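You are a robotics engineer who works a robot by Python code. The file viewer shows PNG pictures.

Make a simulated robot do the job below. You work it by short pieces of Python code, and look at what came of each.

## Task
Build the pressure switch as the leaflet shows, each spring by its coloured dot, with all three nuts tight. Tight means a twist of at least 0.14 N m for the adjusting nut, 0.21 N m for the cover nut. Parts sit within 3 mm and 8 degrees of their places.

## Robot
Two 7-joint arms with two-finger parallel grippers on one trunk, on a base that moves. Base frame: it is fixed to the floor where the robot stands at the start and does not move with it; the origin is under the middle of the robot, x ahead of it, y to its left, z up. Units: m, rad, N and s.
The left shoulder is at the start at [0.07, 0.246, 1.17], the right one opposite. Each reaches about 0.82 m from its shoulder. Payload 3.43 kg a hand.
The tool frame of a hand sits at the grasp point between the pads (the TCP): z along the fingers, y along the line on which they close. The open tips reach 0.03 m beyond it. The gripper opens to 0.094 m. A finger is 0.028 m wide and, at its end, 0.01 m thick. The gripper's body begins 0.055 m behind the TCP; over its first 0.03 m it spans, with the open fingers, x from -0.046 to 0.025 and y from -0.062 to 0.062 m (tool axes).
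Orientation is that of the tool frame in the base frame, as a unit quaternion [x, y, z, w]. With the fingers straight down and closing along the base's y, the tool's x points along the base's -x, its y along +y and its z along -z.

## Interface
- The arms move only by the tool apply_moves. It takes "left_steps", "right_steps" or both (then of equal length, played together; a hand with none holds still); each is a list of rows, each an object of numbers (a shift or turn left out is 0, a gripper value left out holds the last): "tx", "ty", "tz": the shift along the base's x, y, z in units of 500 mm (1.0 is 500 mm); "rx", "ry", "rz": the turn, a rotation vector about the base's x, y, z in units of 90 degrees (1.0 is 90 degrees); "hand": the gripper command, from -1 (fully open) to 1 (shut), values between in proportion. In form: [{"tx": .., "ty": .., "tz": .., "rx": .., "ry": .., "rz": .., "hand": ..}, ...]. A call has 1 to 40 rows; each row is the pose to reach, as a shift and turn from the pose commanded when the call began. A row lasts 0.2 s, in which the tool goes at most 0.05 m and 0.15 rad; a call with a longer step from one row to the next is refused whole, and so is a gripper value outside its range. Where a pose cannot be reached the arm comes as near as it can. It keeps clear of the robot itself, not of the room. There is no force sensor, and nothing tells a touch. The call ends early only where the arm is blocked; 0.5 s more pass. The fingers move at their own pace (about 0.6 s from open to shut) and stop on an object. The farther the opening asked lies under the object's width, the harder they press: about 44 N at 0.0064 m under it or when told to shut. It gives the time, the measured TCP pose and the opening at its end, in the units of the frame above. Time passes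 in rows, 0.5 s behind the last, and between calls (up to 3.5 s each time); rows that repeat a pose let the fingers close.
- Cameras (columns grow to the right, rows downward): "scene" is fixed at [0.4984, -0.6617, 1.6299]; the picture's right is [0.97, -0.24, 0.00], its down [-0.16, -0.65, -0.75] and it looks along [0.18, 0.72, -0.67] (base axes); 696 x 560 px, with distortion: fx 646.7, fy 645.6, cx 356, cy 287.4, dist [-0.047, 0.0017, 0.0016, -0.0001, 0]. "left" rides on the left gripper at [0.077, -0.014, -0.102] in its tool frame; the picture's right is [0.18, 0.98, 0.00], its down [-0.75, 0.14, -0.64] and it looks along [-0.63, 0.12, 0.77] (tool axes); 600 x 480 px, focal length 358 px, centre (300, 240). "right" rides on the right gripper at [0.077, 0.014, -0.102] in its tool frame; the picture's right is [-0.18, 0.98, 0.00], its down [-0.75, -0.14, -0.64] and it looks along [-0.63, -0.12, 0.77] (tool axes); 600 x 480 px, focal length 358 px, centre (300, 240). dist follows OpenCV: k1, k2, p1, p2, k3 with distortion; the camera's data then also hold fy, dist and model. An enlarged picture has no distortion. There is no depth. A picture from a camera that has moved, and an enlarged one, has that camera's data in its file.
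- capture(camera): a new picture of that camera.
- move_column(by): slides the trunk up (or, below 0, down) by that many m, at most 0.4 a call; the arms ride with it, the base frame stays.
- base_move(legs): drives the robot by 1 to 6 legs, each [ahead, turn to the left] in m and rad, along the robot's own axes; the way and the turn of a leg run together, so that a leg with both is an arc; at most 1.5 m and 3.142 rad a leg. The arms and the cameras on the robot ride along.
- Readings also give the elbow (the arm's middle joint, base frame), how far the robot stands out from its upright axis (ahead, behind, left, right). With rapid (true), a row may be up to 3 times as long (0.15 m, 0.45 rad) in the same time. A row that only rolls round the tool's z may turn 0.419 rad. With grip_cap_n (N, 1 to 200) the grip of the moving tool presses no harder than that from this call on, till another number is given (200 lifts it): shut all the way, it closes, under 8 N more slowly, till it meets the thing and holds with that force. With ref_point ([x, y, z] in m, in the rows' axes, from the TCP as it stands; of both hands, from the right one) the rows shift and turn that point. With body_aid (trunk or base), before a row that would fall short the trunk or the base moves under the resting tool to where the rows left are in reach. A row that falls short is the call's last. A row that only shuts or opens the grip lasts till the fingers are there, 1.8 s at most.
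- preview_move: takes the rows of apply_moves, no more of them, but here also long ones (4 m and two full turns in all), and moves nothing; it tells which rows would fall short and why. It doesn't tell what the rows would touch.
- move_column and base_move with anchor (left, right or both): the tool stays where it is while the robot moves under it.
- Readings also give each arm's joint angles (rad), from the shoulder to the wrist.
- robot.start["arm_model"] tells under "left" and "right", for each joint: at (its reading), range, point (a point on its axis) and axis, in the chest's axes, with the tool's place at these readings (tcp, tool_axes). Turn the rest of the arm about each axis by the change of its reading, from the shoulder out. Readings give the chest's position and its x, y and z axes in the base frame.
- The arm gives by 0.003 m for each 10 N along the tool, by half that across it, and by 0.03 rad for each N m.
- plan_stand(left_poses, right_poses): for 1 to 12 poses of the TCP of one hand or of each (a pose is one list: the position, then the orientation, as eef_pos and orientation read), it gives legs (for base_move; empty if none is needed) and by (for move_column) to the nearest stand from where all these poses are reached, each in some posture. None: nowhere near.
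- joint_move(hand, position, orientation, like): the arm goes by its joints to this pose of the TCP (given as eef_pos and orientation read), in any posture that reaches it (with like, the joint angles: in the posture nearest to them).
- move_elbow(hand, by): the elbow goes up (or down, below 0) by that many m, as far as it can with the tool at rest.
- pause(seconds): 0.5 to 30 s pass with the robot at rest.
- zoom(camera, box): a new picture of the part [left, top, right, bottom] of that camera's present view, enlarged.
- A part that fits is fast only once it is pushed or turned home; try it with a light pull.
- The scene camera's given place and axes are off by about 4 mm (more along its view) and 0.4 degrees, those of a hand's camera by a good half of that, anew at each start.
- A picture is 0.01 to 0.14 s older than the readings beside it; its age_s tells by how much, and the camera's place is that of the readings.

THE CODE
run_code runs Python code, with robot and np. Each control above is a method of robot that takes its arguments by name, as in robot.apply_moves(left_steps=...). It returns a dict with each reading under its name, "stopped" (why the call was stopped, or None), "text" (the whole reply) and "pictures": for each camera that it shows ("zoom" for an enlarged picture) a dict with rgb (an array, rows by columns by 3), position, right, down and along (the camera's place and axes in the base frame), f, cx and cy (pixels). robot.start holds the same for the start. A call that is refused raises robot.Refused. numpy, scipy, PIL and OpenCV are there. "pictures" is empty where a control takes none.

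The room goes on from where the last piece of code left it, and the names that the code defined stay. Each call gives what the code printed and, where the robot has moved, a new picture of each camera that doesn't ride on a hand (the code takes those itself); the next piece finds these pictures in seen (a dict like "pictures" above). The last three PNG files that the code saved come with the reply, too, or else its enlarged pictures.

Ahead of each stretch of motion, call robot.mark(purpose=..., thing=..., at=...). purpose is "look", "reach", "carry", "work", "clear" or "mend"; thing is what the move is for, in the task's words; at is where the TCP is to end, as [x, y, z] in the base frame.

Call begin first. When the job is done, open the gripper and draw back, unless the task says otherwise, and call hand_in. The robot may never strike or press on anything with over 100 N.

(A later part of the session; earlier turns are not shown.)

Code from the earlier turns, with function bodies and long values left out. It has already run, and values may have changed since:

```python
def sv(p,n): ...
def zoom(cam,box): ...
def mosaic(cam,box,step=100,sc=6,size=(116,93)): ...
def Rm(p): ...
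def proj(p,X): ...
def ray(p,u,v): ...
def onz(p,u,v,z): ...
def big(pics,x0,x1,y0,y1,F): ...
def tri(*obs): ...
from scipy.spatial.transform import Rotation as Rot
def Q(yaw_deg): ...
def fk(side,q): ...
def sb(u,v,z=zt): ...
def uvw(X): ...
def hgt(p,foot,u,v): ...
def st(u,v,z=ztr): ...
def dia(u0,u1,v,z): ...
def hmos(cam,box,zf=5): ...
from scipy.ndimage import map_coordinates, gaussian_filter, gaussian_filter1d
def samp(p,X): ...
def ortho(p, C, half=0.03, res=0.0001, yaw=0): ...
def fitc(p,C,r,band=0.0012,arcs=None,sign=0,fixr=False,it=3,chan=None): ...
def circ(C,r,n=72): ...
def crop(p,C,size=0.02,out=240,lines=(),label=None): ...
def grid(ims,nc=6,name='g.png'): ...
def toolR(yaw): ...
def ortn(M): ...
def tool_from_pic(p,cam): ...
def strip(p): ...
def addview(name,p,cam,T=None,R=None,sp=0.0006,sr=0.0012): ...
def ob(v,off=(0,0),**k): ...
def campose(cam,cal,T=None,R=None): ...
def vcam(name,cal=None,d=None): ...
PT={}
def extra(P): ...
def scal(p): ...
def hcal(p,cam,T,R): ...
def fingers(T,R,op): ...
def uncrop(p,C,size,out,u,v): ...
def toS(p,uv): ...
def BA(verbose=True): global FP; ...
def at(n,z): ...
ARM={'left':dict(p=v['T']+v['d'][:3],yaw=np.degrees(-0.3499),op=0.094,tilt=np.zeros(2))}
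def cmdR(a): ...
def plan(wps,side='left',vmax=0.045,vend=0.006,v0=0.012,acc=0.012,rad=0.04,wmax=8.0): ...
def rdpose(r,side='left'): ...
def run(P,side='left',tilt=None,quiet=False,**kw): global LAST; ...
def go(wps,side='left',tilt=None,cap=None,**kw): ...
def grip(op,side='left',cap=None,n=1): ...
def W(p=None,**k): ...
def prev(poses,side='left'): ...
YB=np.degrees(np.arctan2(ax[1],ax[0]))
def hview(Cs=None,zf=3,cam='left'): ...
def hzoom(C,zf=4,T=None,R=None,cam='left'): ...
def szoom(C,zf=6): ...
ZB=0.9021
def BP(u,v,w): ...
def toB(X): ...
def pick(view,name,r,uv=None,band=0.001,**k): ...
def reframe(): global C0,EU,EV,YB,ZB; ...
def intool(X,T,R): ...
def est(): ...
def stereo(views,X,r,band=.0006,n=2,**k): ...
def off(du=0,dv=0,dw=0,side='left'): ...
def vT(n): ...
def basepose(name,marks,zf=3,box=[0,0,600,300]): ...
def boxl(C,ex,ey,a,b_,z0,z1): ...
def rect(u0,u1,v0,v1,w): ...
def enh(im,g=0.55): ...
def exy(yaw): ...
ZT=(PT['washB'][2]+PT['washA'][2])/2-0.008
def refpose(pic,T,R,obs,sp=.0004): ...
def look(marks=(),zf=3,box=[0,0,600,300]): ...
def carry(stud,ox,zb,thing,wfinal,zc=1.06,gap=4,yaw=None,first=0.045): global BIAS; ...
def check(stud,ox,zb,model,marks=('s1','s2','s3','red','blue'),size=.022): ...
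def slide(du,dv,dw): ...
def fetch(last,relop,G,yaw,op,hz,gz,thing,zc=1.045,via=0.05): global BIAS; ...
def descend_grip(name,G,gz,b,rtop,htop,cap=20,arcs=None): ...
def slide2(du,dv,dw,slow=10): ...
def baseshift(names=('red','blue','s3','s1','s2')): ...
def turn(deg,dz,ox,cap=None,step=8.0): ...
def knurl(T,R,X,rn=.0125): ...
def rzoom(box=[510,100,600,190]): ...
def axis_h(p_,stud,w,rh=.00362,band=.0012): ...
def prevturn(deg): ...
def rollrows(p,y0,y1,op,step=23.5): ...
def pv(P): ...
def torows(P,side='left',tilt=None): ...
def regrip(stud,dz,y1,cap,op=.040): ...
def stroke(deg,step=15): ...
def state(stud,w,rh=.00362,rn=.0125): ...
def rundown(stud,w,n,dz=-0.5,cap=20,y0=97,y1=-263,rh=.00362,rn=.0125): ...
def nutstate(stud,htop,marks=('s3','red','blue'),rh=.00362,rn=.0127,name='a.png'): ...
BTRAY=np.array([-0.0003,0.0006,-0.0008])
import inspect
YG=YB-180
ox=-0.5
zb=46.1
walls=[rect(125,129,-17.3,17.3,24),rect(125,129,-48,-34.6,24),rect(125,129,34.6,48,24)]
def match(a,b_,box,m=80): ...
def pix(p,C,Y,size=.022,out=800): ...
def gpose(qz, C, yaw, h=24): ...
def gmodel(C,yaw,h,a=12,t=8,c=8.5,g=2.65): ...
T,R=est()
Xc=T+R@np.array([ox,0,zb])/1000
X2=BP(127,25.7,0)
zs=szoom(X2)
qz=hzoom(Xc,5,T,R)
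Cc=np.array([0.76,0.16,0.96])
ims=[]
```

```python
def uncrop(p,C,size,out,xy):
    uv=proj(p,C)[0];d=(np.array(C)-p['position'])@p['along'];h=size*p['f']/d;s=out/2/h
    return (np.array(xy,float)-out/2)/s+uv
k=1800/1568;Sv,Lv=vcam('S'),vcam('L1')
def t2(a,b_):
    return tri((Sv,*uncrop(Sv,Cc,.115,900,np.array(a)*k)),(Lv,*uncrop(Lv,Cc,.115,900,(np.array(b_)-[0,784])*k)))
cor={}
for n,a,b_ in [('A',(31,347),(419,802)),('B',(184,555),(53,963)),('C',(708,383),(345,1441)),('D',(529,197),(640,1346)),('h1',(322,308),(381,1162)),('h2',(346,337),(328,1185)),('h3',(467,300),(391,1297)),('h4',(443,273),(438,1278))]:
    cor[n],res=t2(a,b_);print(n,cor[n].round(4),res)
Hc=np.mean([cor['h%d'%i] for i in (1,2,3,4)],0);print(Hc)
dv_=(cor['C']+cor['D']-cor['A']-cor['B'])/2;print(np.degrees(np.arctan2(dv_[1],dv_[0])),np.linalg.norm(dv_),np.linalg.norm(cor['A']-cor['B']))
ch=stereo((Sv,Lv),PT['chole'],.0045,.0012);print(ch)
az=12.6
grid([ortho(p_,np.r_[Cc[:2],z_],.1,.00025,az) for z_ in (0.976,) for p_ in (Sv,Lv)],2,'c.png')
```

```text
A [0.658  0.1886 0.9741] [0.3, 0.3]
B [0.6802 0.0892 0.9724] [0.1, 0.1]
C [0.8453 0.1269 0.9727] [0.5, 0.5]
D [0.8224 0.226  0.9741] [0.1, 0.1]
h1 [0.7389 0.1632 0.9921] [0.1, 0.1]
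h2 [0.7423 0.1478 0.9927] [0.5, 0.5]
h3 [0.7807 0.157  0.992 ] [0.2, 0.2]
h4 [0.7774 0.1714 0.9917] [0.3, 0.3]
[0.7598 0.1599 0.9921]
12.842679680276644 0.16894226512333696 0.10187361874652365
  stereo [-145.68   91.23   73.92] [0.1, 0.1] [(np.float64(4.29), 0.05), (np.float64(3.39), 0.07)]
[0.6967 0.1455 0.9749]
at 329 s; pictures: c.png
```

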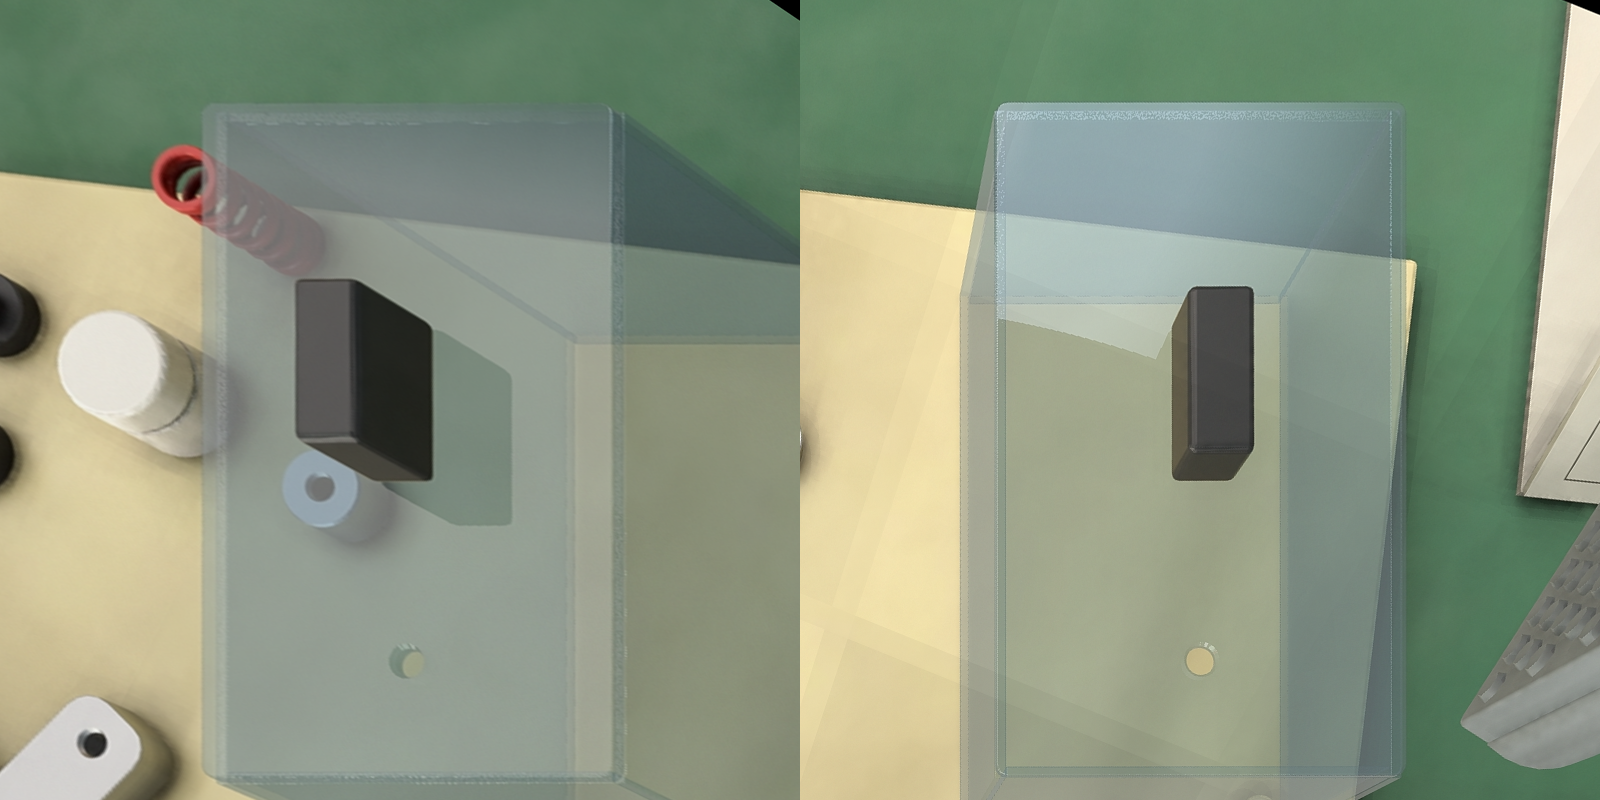

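```python
az=12.75;ea=exy(az)[0];yC=az-180
GC=np.r_[Hc[:2],0.9745]-0.004*ea
p=ARM['left']['p'].copy();zc=1.065
robot.mark(purpose='clear',thing='second grommet',at=[p[0],p[1],zc])
p1=p+[0,0,.0025]
run([[*p1,YG,0],[*p1,YG,.026]])
BIAS=BTRAY.copy()
robot.mark(purpose='reach',thing='cover',at=(GC+[0,0,.033]).tolist())
wps=[W([p[0],p[1],zc],r=0.025),W([GC[0]-BIAS[0],GC[1]-BIAS[1],zc],op=.034,yaw=yC,r=0.02),W(GC+[0,0,.058]-BIAS,v=.02)]
P=plan(wps);t=pv(P);print(len(P),t[:200]);assert 'every row' in t
run(P)
q,T,R=look((),3,[0,0,600,330]);b=T-ARM['left']['p'];sv(q,'a.png')
zs=szoom(BP(110,0,20),5);sv(zs,'b.png')
zc_=szoom(GC-[0,0,.03],4.5)
grid([ortho(p_,GC,.1,.00025,az) for p_ in (zc_,q)],2,'c.png')
```

```text
rows 2 cmd [ 0.6647 -0.1332  0.9468] -173.4 err mm [ 0.2  1.4 -1.1] mrad [-2. -2. -2.] open 0.0262 q [1.796, 0.295, 1.127, 1.285, -0.799, -1.522, -1.339] chest 1.1698
13 every row is in reach
rows 13 cmd [0.7562 0.1584 1.0333] -167.2 err mm [-0.2  0.7 -1.8] mrad [ 0. -4. -6.] open 0.0344 q [2.032, 0.983, 1.068, 1.436, -0.744, -1.805, -1.625] chest 1.1703

 bias [-0.16  0.8  -1.18] tilt [-1.  -2.2 -3.2] tcp [-152.39  151.71  131.14]
at 333 s; pictures: scene, a.png, b.png, c.png
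```

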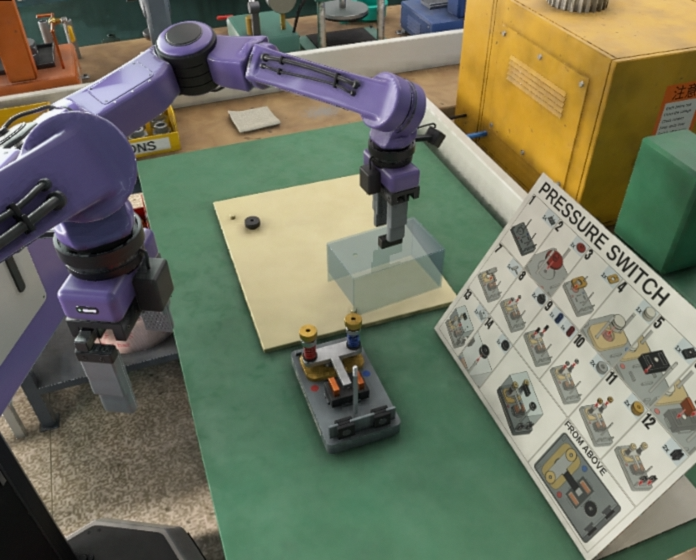

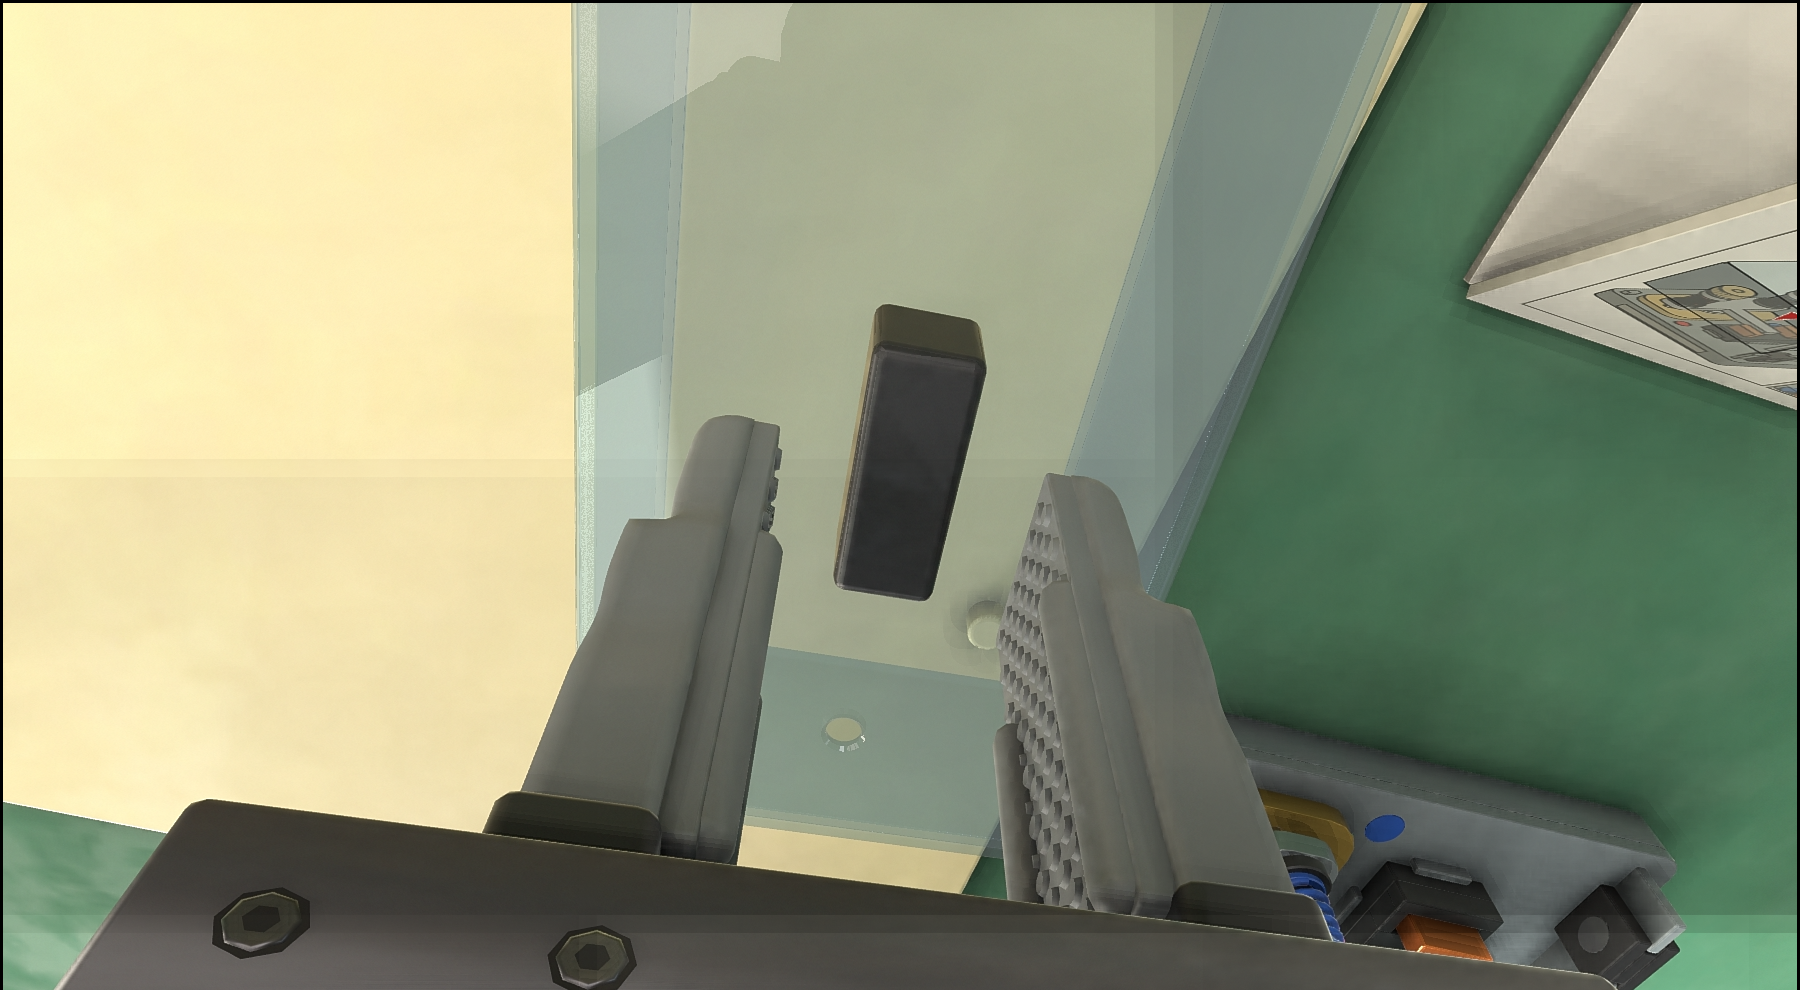

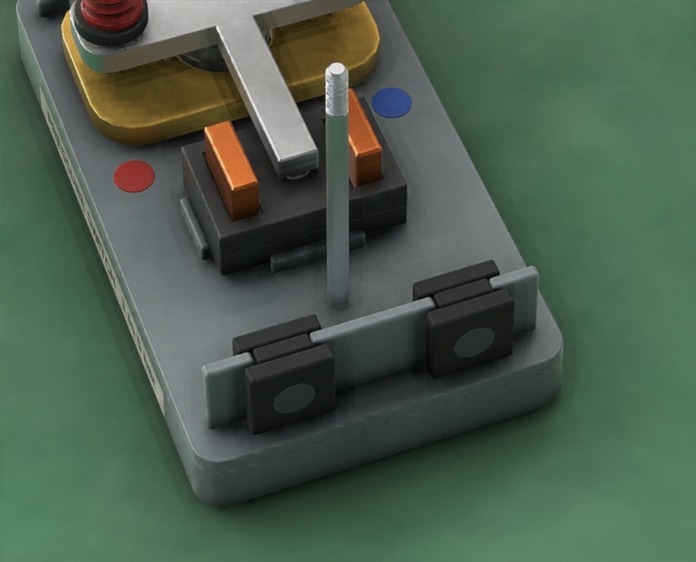

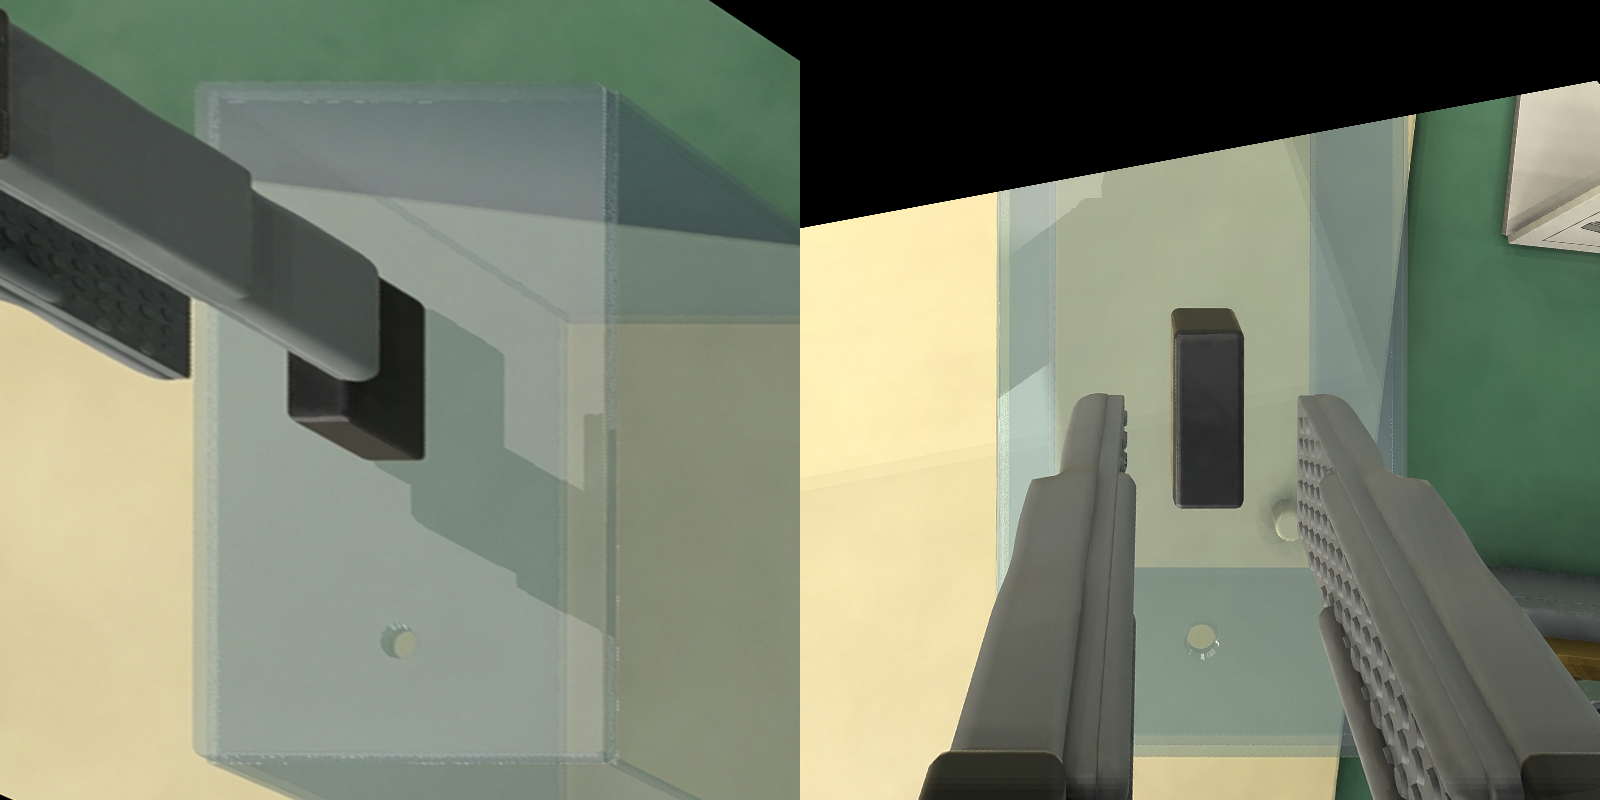

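```python
GC2=GC-0.0006*exy(az)[1]
bb=np.array([-0.0003,0.0008,-0.001])
go([W(GC2+[0,0,.0335]-bb,v=.012)],vend=.004)
q,T,R=look((),3,[0,0,600,330]);qa=q
grip(0,cap=40)
q,T,R=look((),3,[0,0,600,330]);sv(q,'a.png')
zc_=szoom(GC-[0,0,.03],4.5)
grid([ortho(p_,GC2,.1,.00025,az) for p_ in (qa,q)],2,'c.png')
```

```text
rows 3 cmd [0.7563 0.1576 1.009 ] -167.2 err mm [ 0.6  1.9 -0.8] mrad [ 0. -4. -6.] open 0.0344 q [1.983, 0.988, 1.079, 1.443, -0.789, -1.758, -1.642] chest 1.1688

 bias [-0.08  0.93 -0.13] tilt [-0.2 -1.9 -2.9] tcp [-151.71  151.85  107.88]
rows 1 cmd [0.7563 0.1576 1.009 ] -167.2 err mm [ 0.5  1.9 -1. ] mrad [-2. -4. -6.] open 0.0152 q [1.981, 0.988, 1.079, 1.443, -0.791, -1.756, -1.644] chest 1.1688

 bias [-0.09  0.94 -0.36] tilt [-0.9 -2.1 -3.2] tcp [-151.72  151.84  107.66]
at 334 s; pictures: scene, a.png, c.png
```

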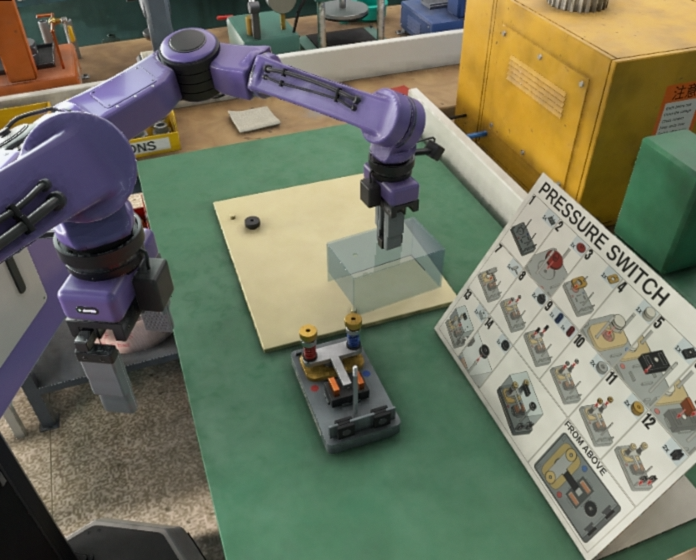

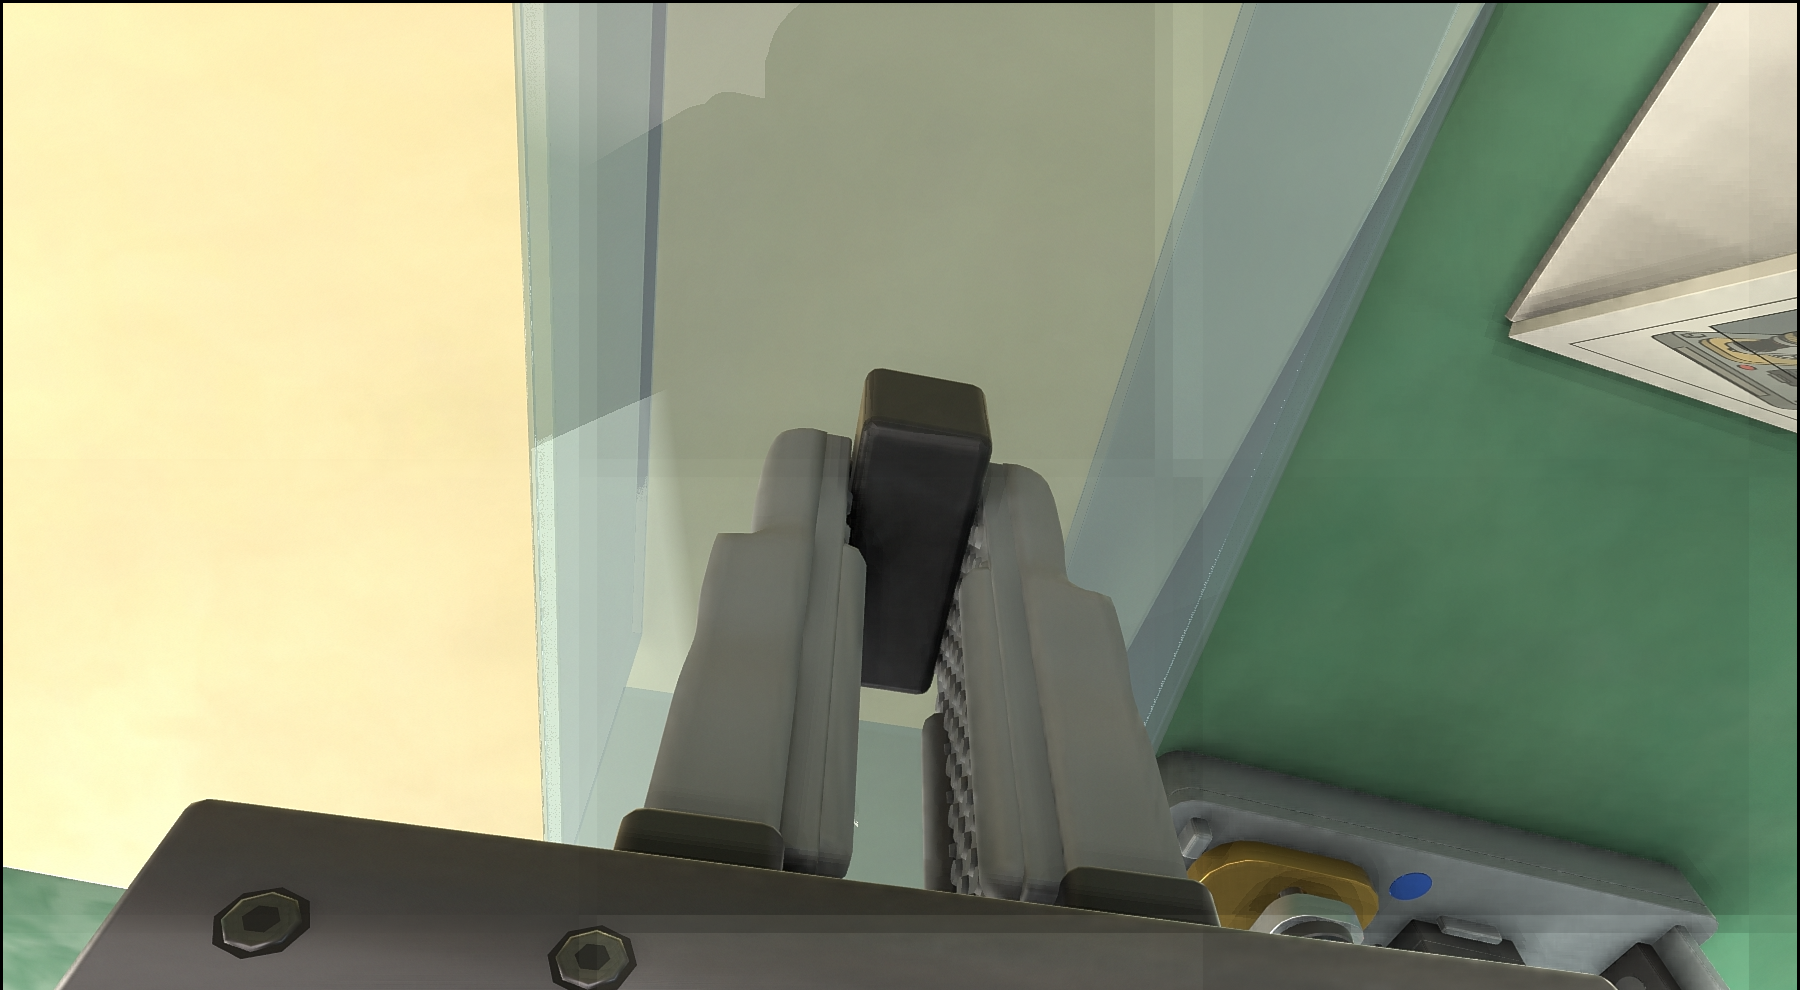

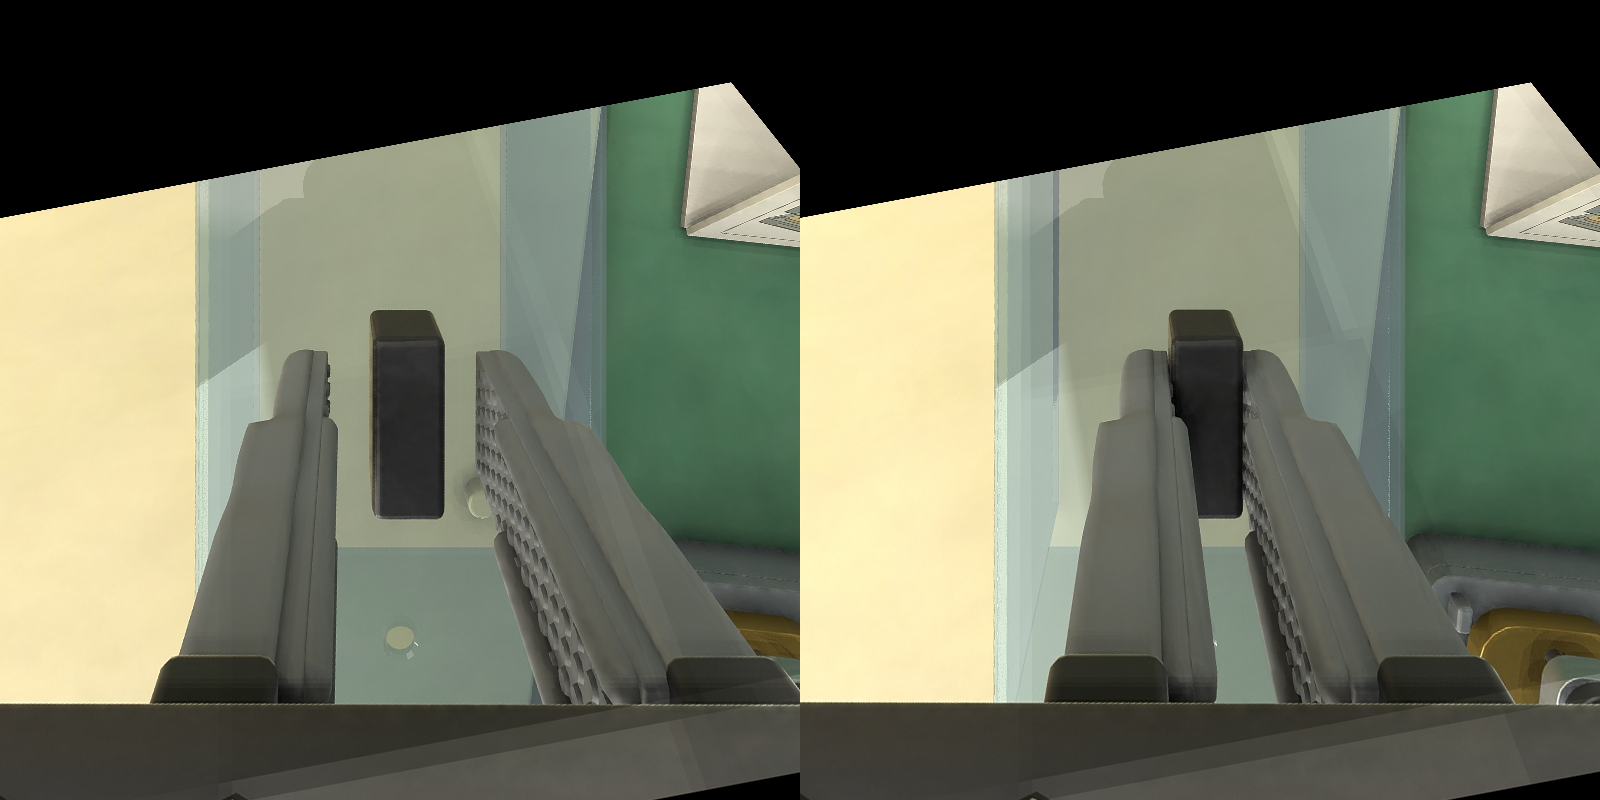

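```python
T_pick,R_pick,q_pick=T.copy(),R.copy(),q
hole_t=intool(GC2-0.0605*ea+0.0004*exy(az)[1],T,R);print('hole in tool',hole_t, 'bottom z',(T[2]-ZT)*1000)
YC=YB-90
BIAS=np.array([-0.0002,0.0006,-0.001])
p=ARM['left']['p'].copy()
tg=BP(100.2+hole_t[0],-0.1,86+118.5)-BIAS
robot.mark(purpose='carry',thing='cover',at=BP(100.2+hole_t[0],0,118.5).tolist())
wps=[W(p+[0,0,.02],v=.015,r=0),W([p[0],p[1],1.14],r=0.05),W([tg[0],tg[1],1.14],yaw=YC,r=0.012),W(tg,v=0.012)]
P=plan(wps,vend=.004,v0=.008);t=pv(P);print(len(P),t[:200]);assert 'every row' in t
for r_ in P: print(toB(r_[:3]-[0,0,.1185]).round(0),round(r_[3]),end='; ')
```

```text
hole in tool [-60.801   -0.1613  34.0234] bottom z 118.51093956749482
18 every row is in reach
[-151.  152.    2.] -167; [-151.  152.   18.] -167; [-151.  152.   44.] -167; [-150.  151.   81.] -167; [-136.  140.  113.] -161; [-119.  126.  120.] -153; [-101.  112.  121.] -145; [-83.  98. 121.] -138; [-65.  84. 121.] -130; [-48.  70. 121.] -122; [-30.  56. 121.] -114; [-12.  42. 121.] -106; [  5.  28. 121.] -99; [ 23.  14. 121.] -91; [ 37.   2. 118.] -85; [ 40.   0. 108.] -83; [40.  0. 96.] -83; [40.  0. 87.] -83;
at 334 s; pictures: scene
```

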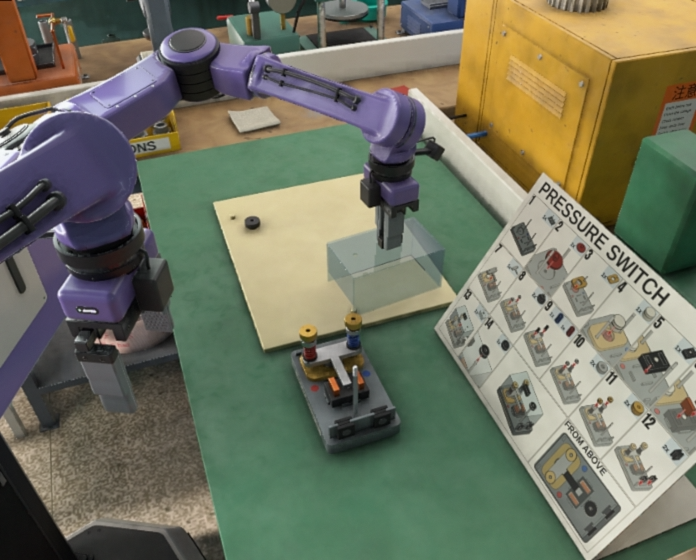

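```python
run(P)
q,T,R=look(('red','blue','s3'),3,[0,0,600,330]);sv(q,'a.png')
def cmodel(T,R,ht=None,dyaw=0,dp=0):
    ht=hole_t if ht is None else ht
    Rc=R@Rot.from_euler('zy',[dyaw,dp],degrees=True).as_matrix()
    f=lambda L:np.array([T+R@np.array([0,ht[1],ht[2]])/1000+Rc@(np.array([ht[0]+a,b_,c]))/1000 for a,b_,c in L])
    top=f([(-29,-51,0),(139.7,-51,0),(139.7,51,0),(-29,51,0),(-29,-51,0)])
    bot=f([(-29,-51,84.5),(139.7,-51,84.5),(139.7,51,84.5),(-29,51,84.5)])
    inn=f([(-29,-48,84.5),(136.7,-48,84.5),(136.7,48,84.5),(-29,48,84.5)])
    hole=f([(4.4*np.cos(t),4.4*np.sin(t),0) for t in np.linspace(0,6.283,40)])
    return [top,bot,inn,hole]
zs=szoom(BP(45,0,100),3.4);grid([crop(zs,BP(45,0,100),.13,1100,cmodel(T,R))],1,'b.png')
zr=rzoom([470,40,600,200]);sv(zr,'c.png')
```

```text
rows 18 cmd [ 0.6276 -0.0495  1.1065] -83.4 err mm [ 0.6  0.6 -1.5] mrad [ 1. -1. -3.] open 0.0152 q [2.428, 0.443, 0.813, 1.628, -0.346, -1.567, 0.136] chest 1.1702
  red ok [0.02 0.7 ] 5.99 0.034;  blue ok [-0.02  0.7 ] 6.01 0.033;  s3 BAD [-0.1   0.23] 2.51 0.134;
 bias [ 0.02 -0.1  -0.54] tilt [-1.2 -0.4 -1.7] tcp [ 40.12   0.04 204.96]
at 338 s; pictures: scene, a.png, b.png, c.png
```

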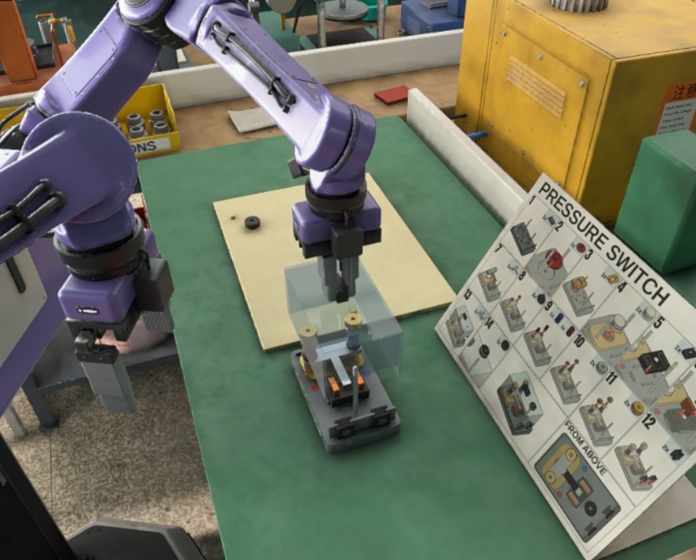

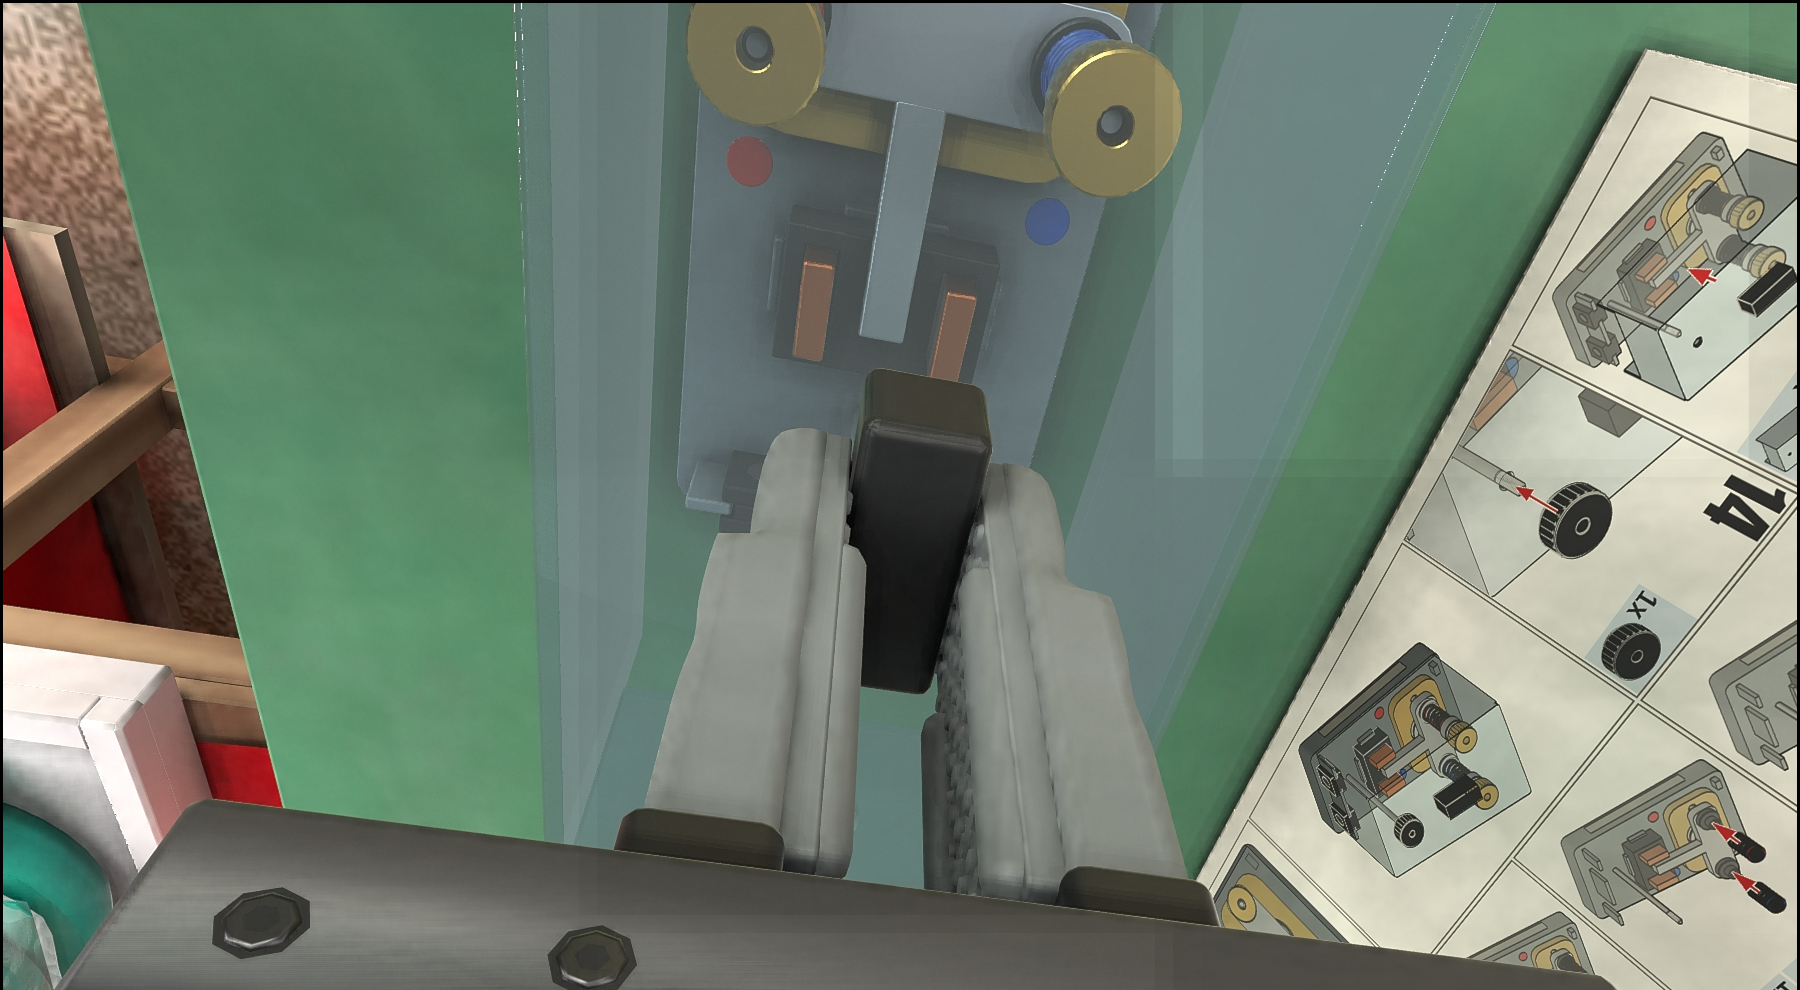

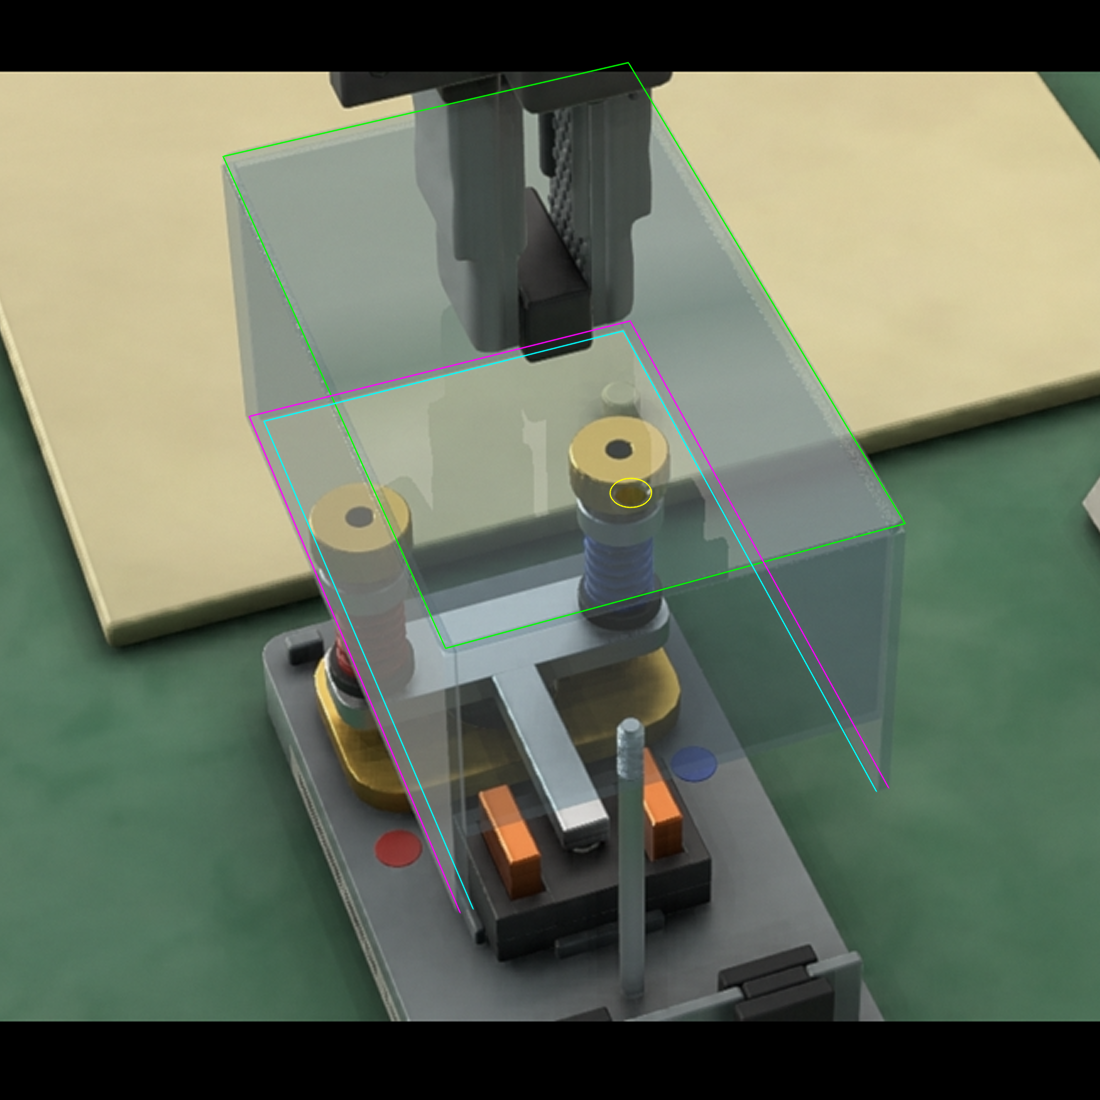

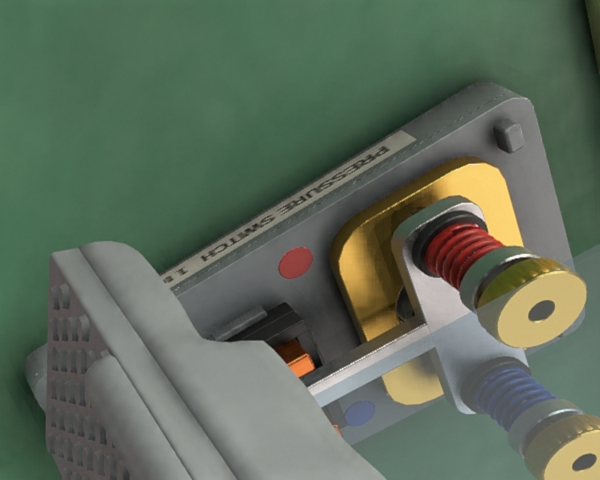

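```python
def prof(p,us,vs,w):
    X=np.array([[BP(u,v,w) for v in vs] for u in us]);return samp(p,X).mean(0)
def edges(p,u0,u1,v0,v1,w,n=3):
    vs=np.arange(v0,v1,.05);pr=prof(p,np.linspace(u0,u1,25),vs,w)
    g=np.linalg.norm(gaussian_filter1d(pr,3,axis=0,order=1),axis=1)
    from scipy.signal import find_peaks
    j,_=find_peaks(g);j=j[np.argsort(-g[j])][:n]
    return [(round(vs[i],2),round(g[i],2)) for i in sorted(j)]
def rim(q,T,R):
    wt=toB(T+R@[0,0,.034])[2];wb=wt-84.5;print('top',wt,'bottom',wb)
    for u in (0,20,50,80,110): print('u',u,'bot',edges(q,u-6,u+6,-53,-45,wb,2),edges(q,u-6,u+6,45,53,wb,2),'top',edges(q,u-6,u+6,-53,-46,wt,2),edges(q,u-6,u+6,46,53,wt,2))
rim(q,T,R)
for n in ('s1','s2'):
    C,r_,e=fitc(q,np.r_[PT[n][:2],ZB+.0809],.0125,.001);print(n,toB(C).round(2),r_,e)
grid([ortho(vcam(n),BP(-30,0,w_),.06,.00015,YB) for n,w_ in (('S',6),('L3',6))],2,'b.png')
```

```text
top 170.96435019461452 bottom 86.46435019461452
u 0 bot [(np.float64(-48.6), np.float64(5.35)), (np.float64(-45.35), np.float64(1.09))] [(np.float64(48.35), np.float64(3.55)), (np.float64(51.35), np.float64(0.46))] top [(np.float64(-51.3), np.float64(5.51)), (np.float64(-51.0), np.float64(4.04))] [(np.float64(47.5), np.float64(1.63)), (np.float64(51.2), np.float64(2.18))]
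u 20 bot [(np.float64(-49.05), np.float64(0.53)), (np.float64(-48.6), np.float64(5.93))] [(np.float64(48.35), np.float64(3.38)), (np.float64(50.85), np.float64(0.74))] top [(np.float64(-51.35), np.float64(3.11)), (np.float64(-47.6), np.float64(3.01))] [(np.float64(47.55), np.float64(1.62)), (np.float64(51.15), np.float64(2.21))]
u 50 bot [(np.float64(-51.35), np.float64(0.45)), (np.float64(-48.65), np.float64(5.93))] [(np.float64(48.35), np.float64(3.27)), (np.float64(50.9), np.float64(0.48))] top [(np.float64(-50.65), np.float64(1.22)), (np.float64(-47.65), np.float64(3.19))] [(np.float64(47.55), np.float64(1.8)), (np.float64(51.25), np.float64(2.53))]
u 80 bot [(np.float64(-49.15), np.float64(0.52)), (np.float64(-48.7), np.float64(5.74))] [(np.float64(45.6), np.float64(0.62)), (np.float64(48.35), np.float64(2.92))] top [(np.float64(-51.3), np.float64(1.38)), (np.float64(-47.7), np.float64(3.68))] [(np.float64(51.25), np.float64(0.8)), (np.float64(52.1), np.float64(0.48))]
u 110 bot [(np.float64(-49.2), np.float64(0.47)), (np.float64(-48.75), np.float64(4.48))] [(np.float64(45.35), np.float64(0.27)), (np.float64(47.6), np.float64(0.73))] top [(np.float64(-51.3), np.float64(2.07)), (np.float64(-47.75), np.float64(4.2))] [(np.float64(46.3), np.float64(0.48)), (np.float64(49.8), np.float64(0.33))]
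s1 [ -0.2  -33.61  80.9 ] 0.012224829520564888 0.03607999738592049
s2 [-0.3  34.13 80.9 ] 0.01218436481509613 0.0693483715913535
at 338 s; pictures: b.png
```

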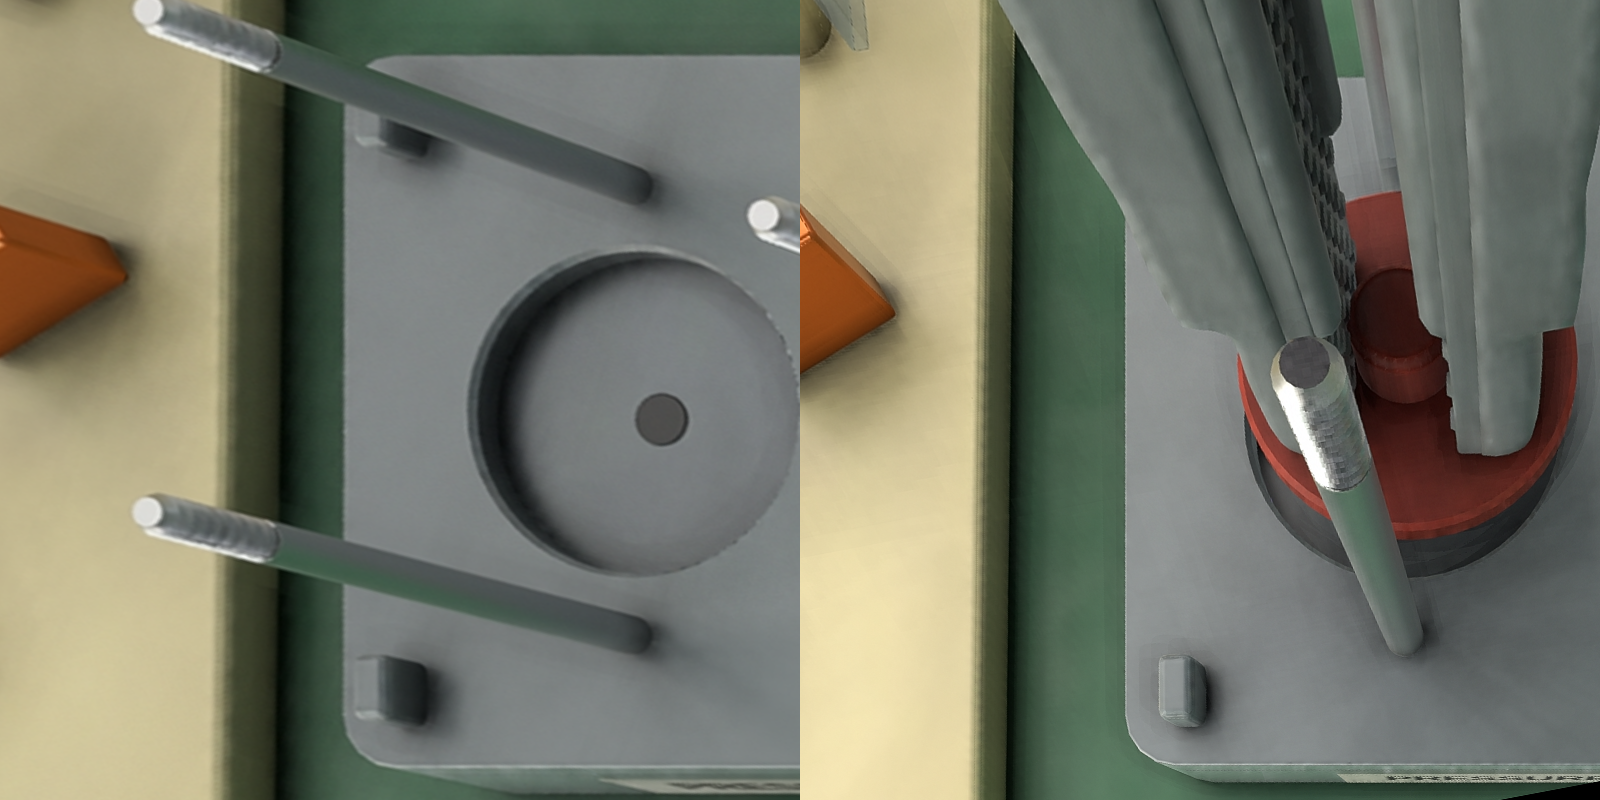

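```python
go([W(off(-.5,0.15,-8),v=.006,r=0),W(off(-1.0,0.1,-58.5),v=.014)],vend=.003,v0=.004)
q,T,R=look(('red','blue'),3,[0,0,600,330]);sv(q,'a.png')
rim(q,T,R);print('hole',toB(T+R@hole_t/1000))
m=cmodel(T,R)
z1=szoom(BP(110,0,70));z2=szoom(BP(127,0,30))
grid([crop(z1,BP(100,0,104),.02,600,m),crop(z2,BP(127,-48,26),.014,600,m),crop(z2,BP(127,48,26),.014,600,m),crop(z1,BP(100,0,104),.02,600),crop(z2,BP(127,-48,26),.014,600),crop(z2,BP(127,48,26),.014,600)],3,'b.png')
```

```text
rows 6 cmd [ 0.6276 -0.0485  1.048 ] -83.4 err mm [-1.1  1.1 -1.2] mrad [ 1.  1. -6.] open 0.0152 q [2.34, 0.456, 0.785, 1.695, -0.487, -1.415, 0.122] chest 1.1721
  red ok [-0.15  0.76] 5.97 0.031;  blue ok [-0.32  0.72] 5.98 0.031;
 bias [-0.33  0.27 -0.81] tilt [-0.3  0.7 -2.9] tcp [ 38.71  -0.17 146.19]
top 112.19443879881452 bottom 27.694438798814517
u 0 bot [(np.float64(-52.4), np.float64(1.02)), (np.float64(-48.85), np.float64(1.04))] [(np.float64(45.9), np.float64(0.24)), (np.float64(47.9), np.float64(0.23))] top [(np.float64(-51.55), np.float64(4.12)), (np.float64(-47.8), np.float64(3.03))] [(np.float64(47.3), np.float64(1.59)), (np.float64(51.0), np.float64(2.22))]
u 20 bot [(np.float64(-52.65), np.float64(0.28)), (np.float64(-49.0), np.float64(0.5))] [(np.float64(51.15), np.float64(0.89)), (np.float64(51.75), np.float64(0.68))] top [(np.float64(-51.6), np.float64(3.47)), (np.float64(-47.85), np.float64(3.11))] [(np.float64(47.3), np.float64(1.64)), (np.float64(51.0), np.float64(2.71))]
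u 50 bot [(np.float64(-49.4), np.float64(3.27)), (np.float64(-49.0), np.float64(5.99))] [(np.float64(46.25), np.float64(4.73)), (np.float64(47.95), np.float64(5.45))] top [(np.float64(-51.7), np.float64(2.69)), (np.float64(-47.95), np.float64(3.38))] [(np.float64(47.25), np.float64(1.72)), (np.float64(51.0), np.float64(3.08))]
u 80 bot [(np.float64(-49.45), np.float64(3.06)), (np.float64(-49.05), np.float64(4.52))] [(np.float64(46.25), np.float64(2.65)), (np.float64(47.95), np.float64(3.67))] top [(np.float64(-51.0), np.float64(1.48)), (np.float64(-48.0), np.float64(3.4))] [(np.float64(51.8), np.float64(0.65)), (np.float64(52.65), np.float64(0.6))]
u 110 bot [(np.float64(-49.5), np.float64(1.62)), (np.float64(-49.1), np.float64(3.93))] [(np.float64(47.15), np.float64(0.46)), (np.float64(48.6), np.float64(0.59))] top [(np.float64(-51.6), np.float64(1.54)), (np.float64(-48.1), np.float64(3.41))] [(np.float64(46.7), np.float64(0.29)), (np.float64(48.25), np.float64(0.43))]
hole [ 99.5161  -0.5309 112.1817]
at 340 s; pictures: scene, a.png, b.png
```

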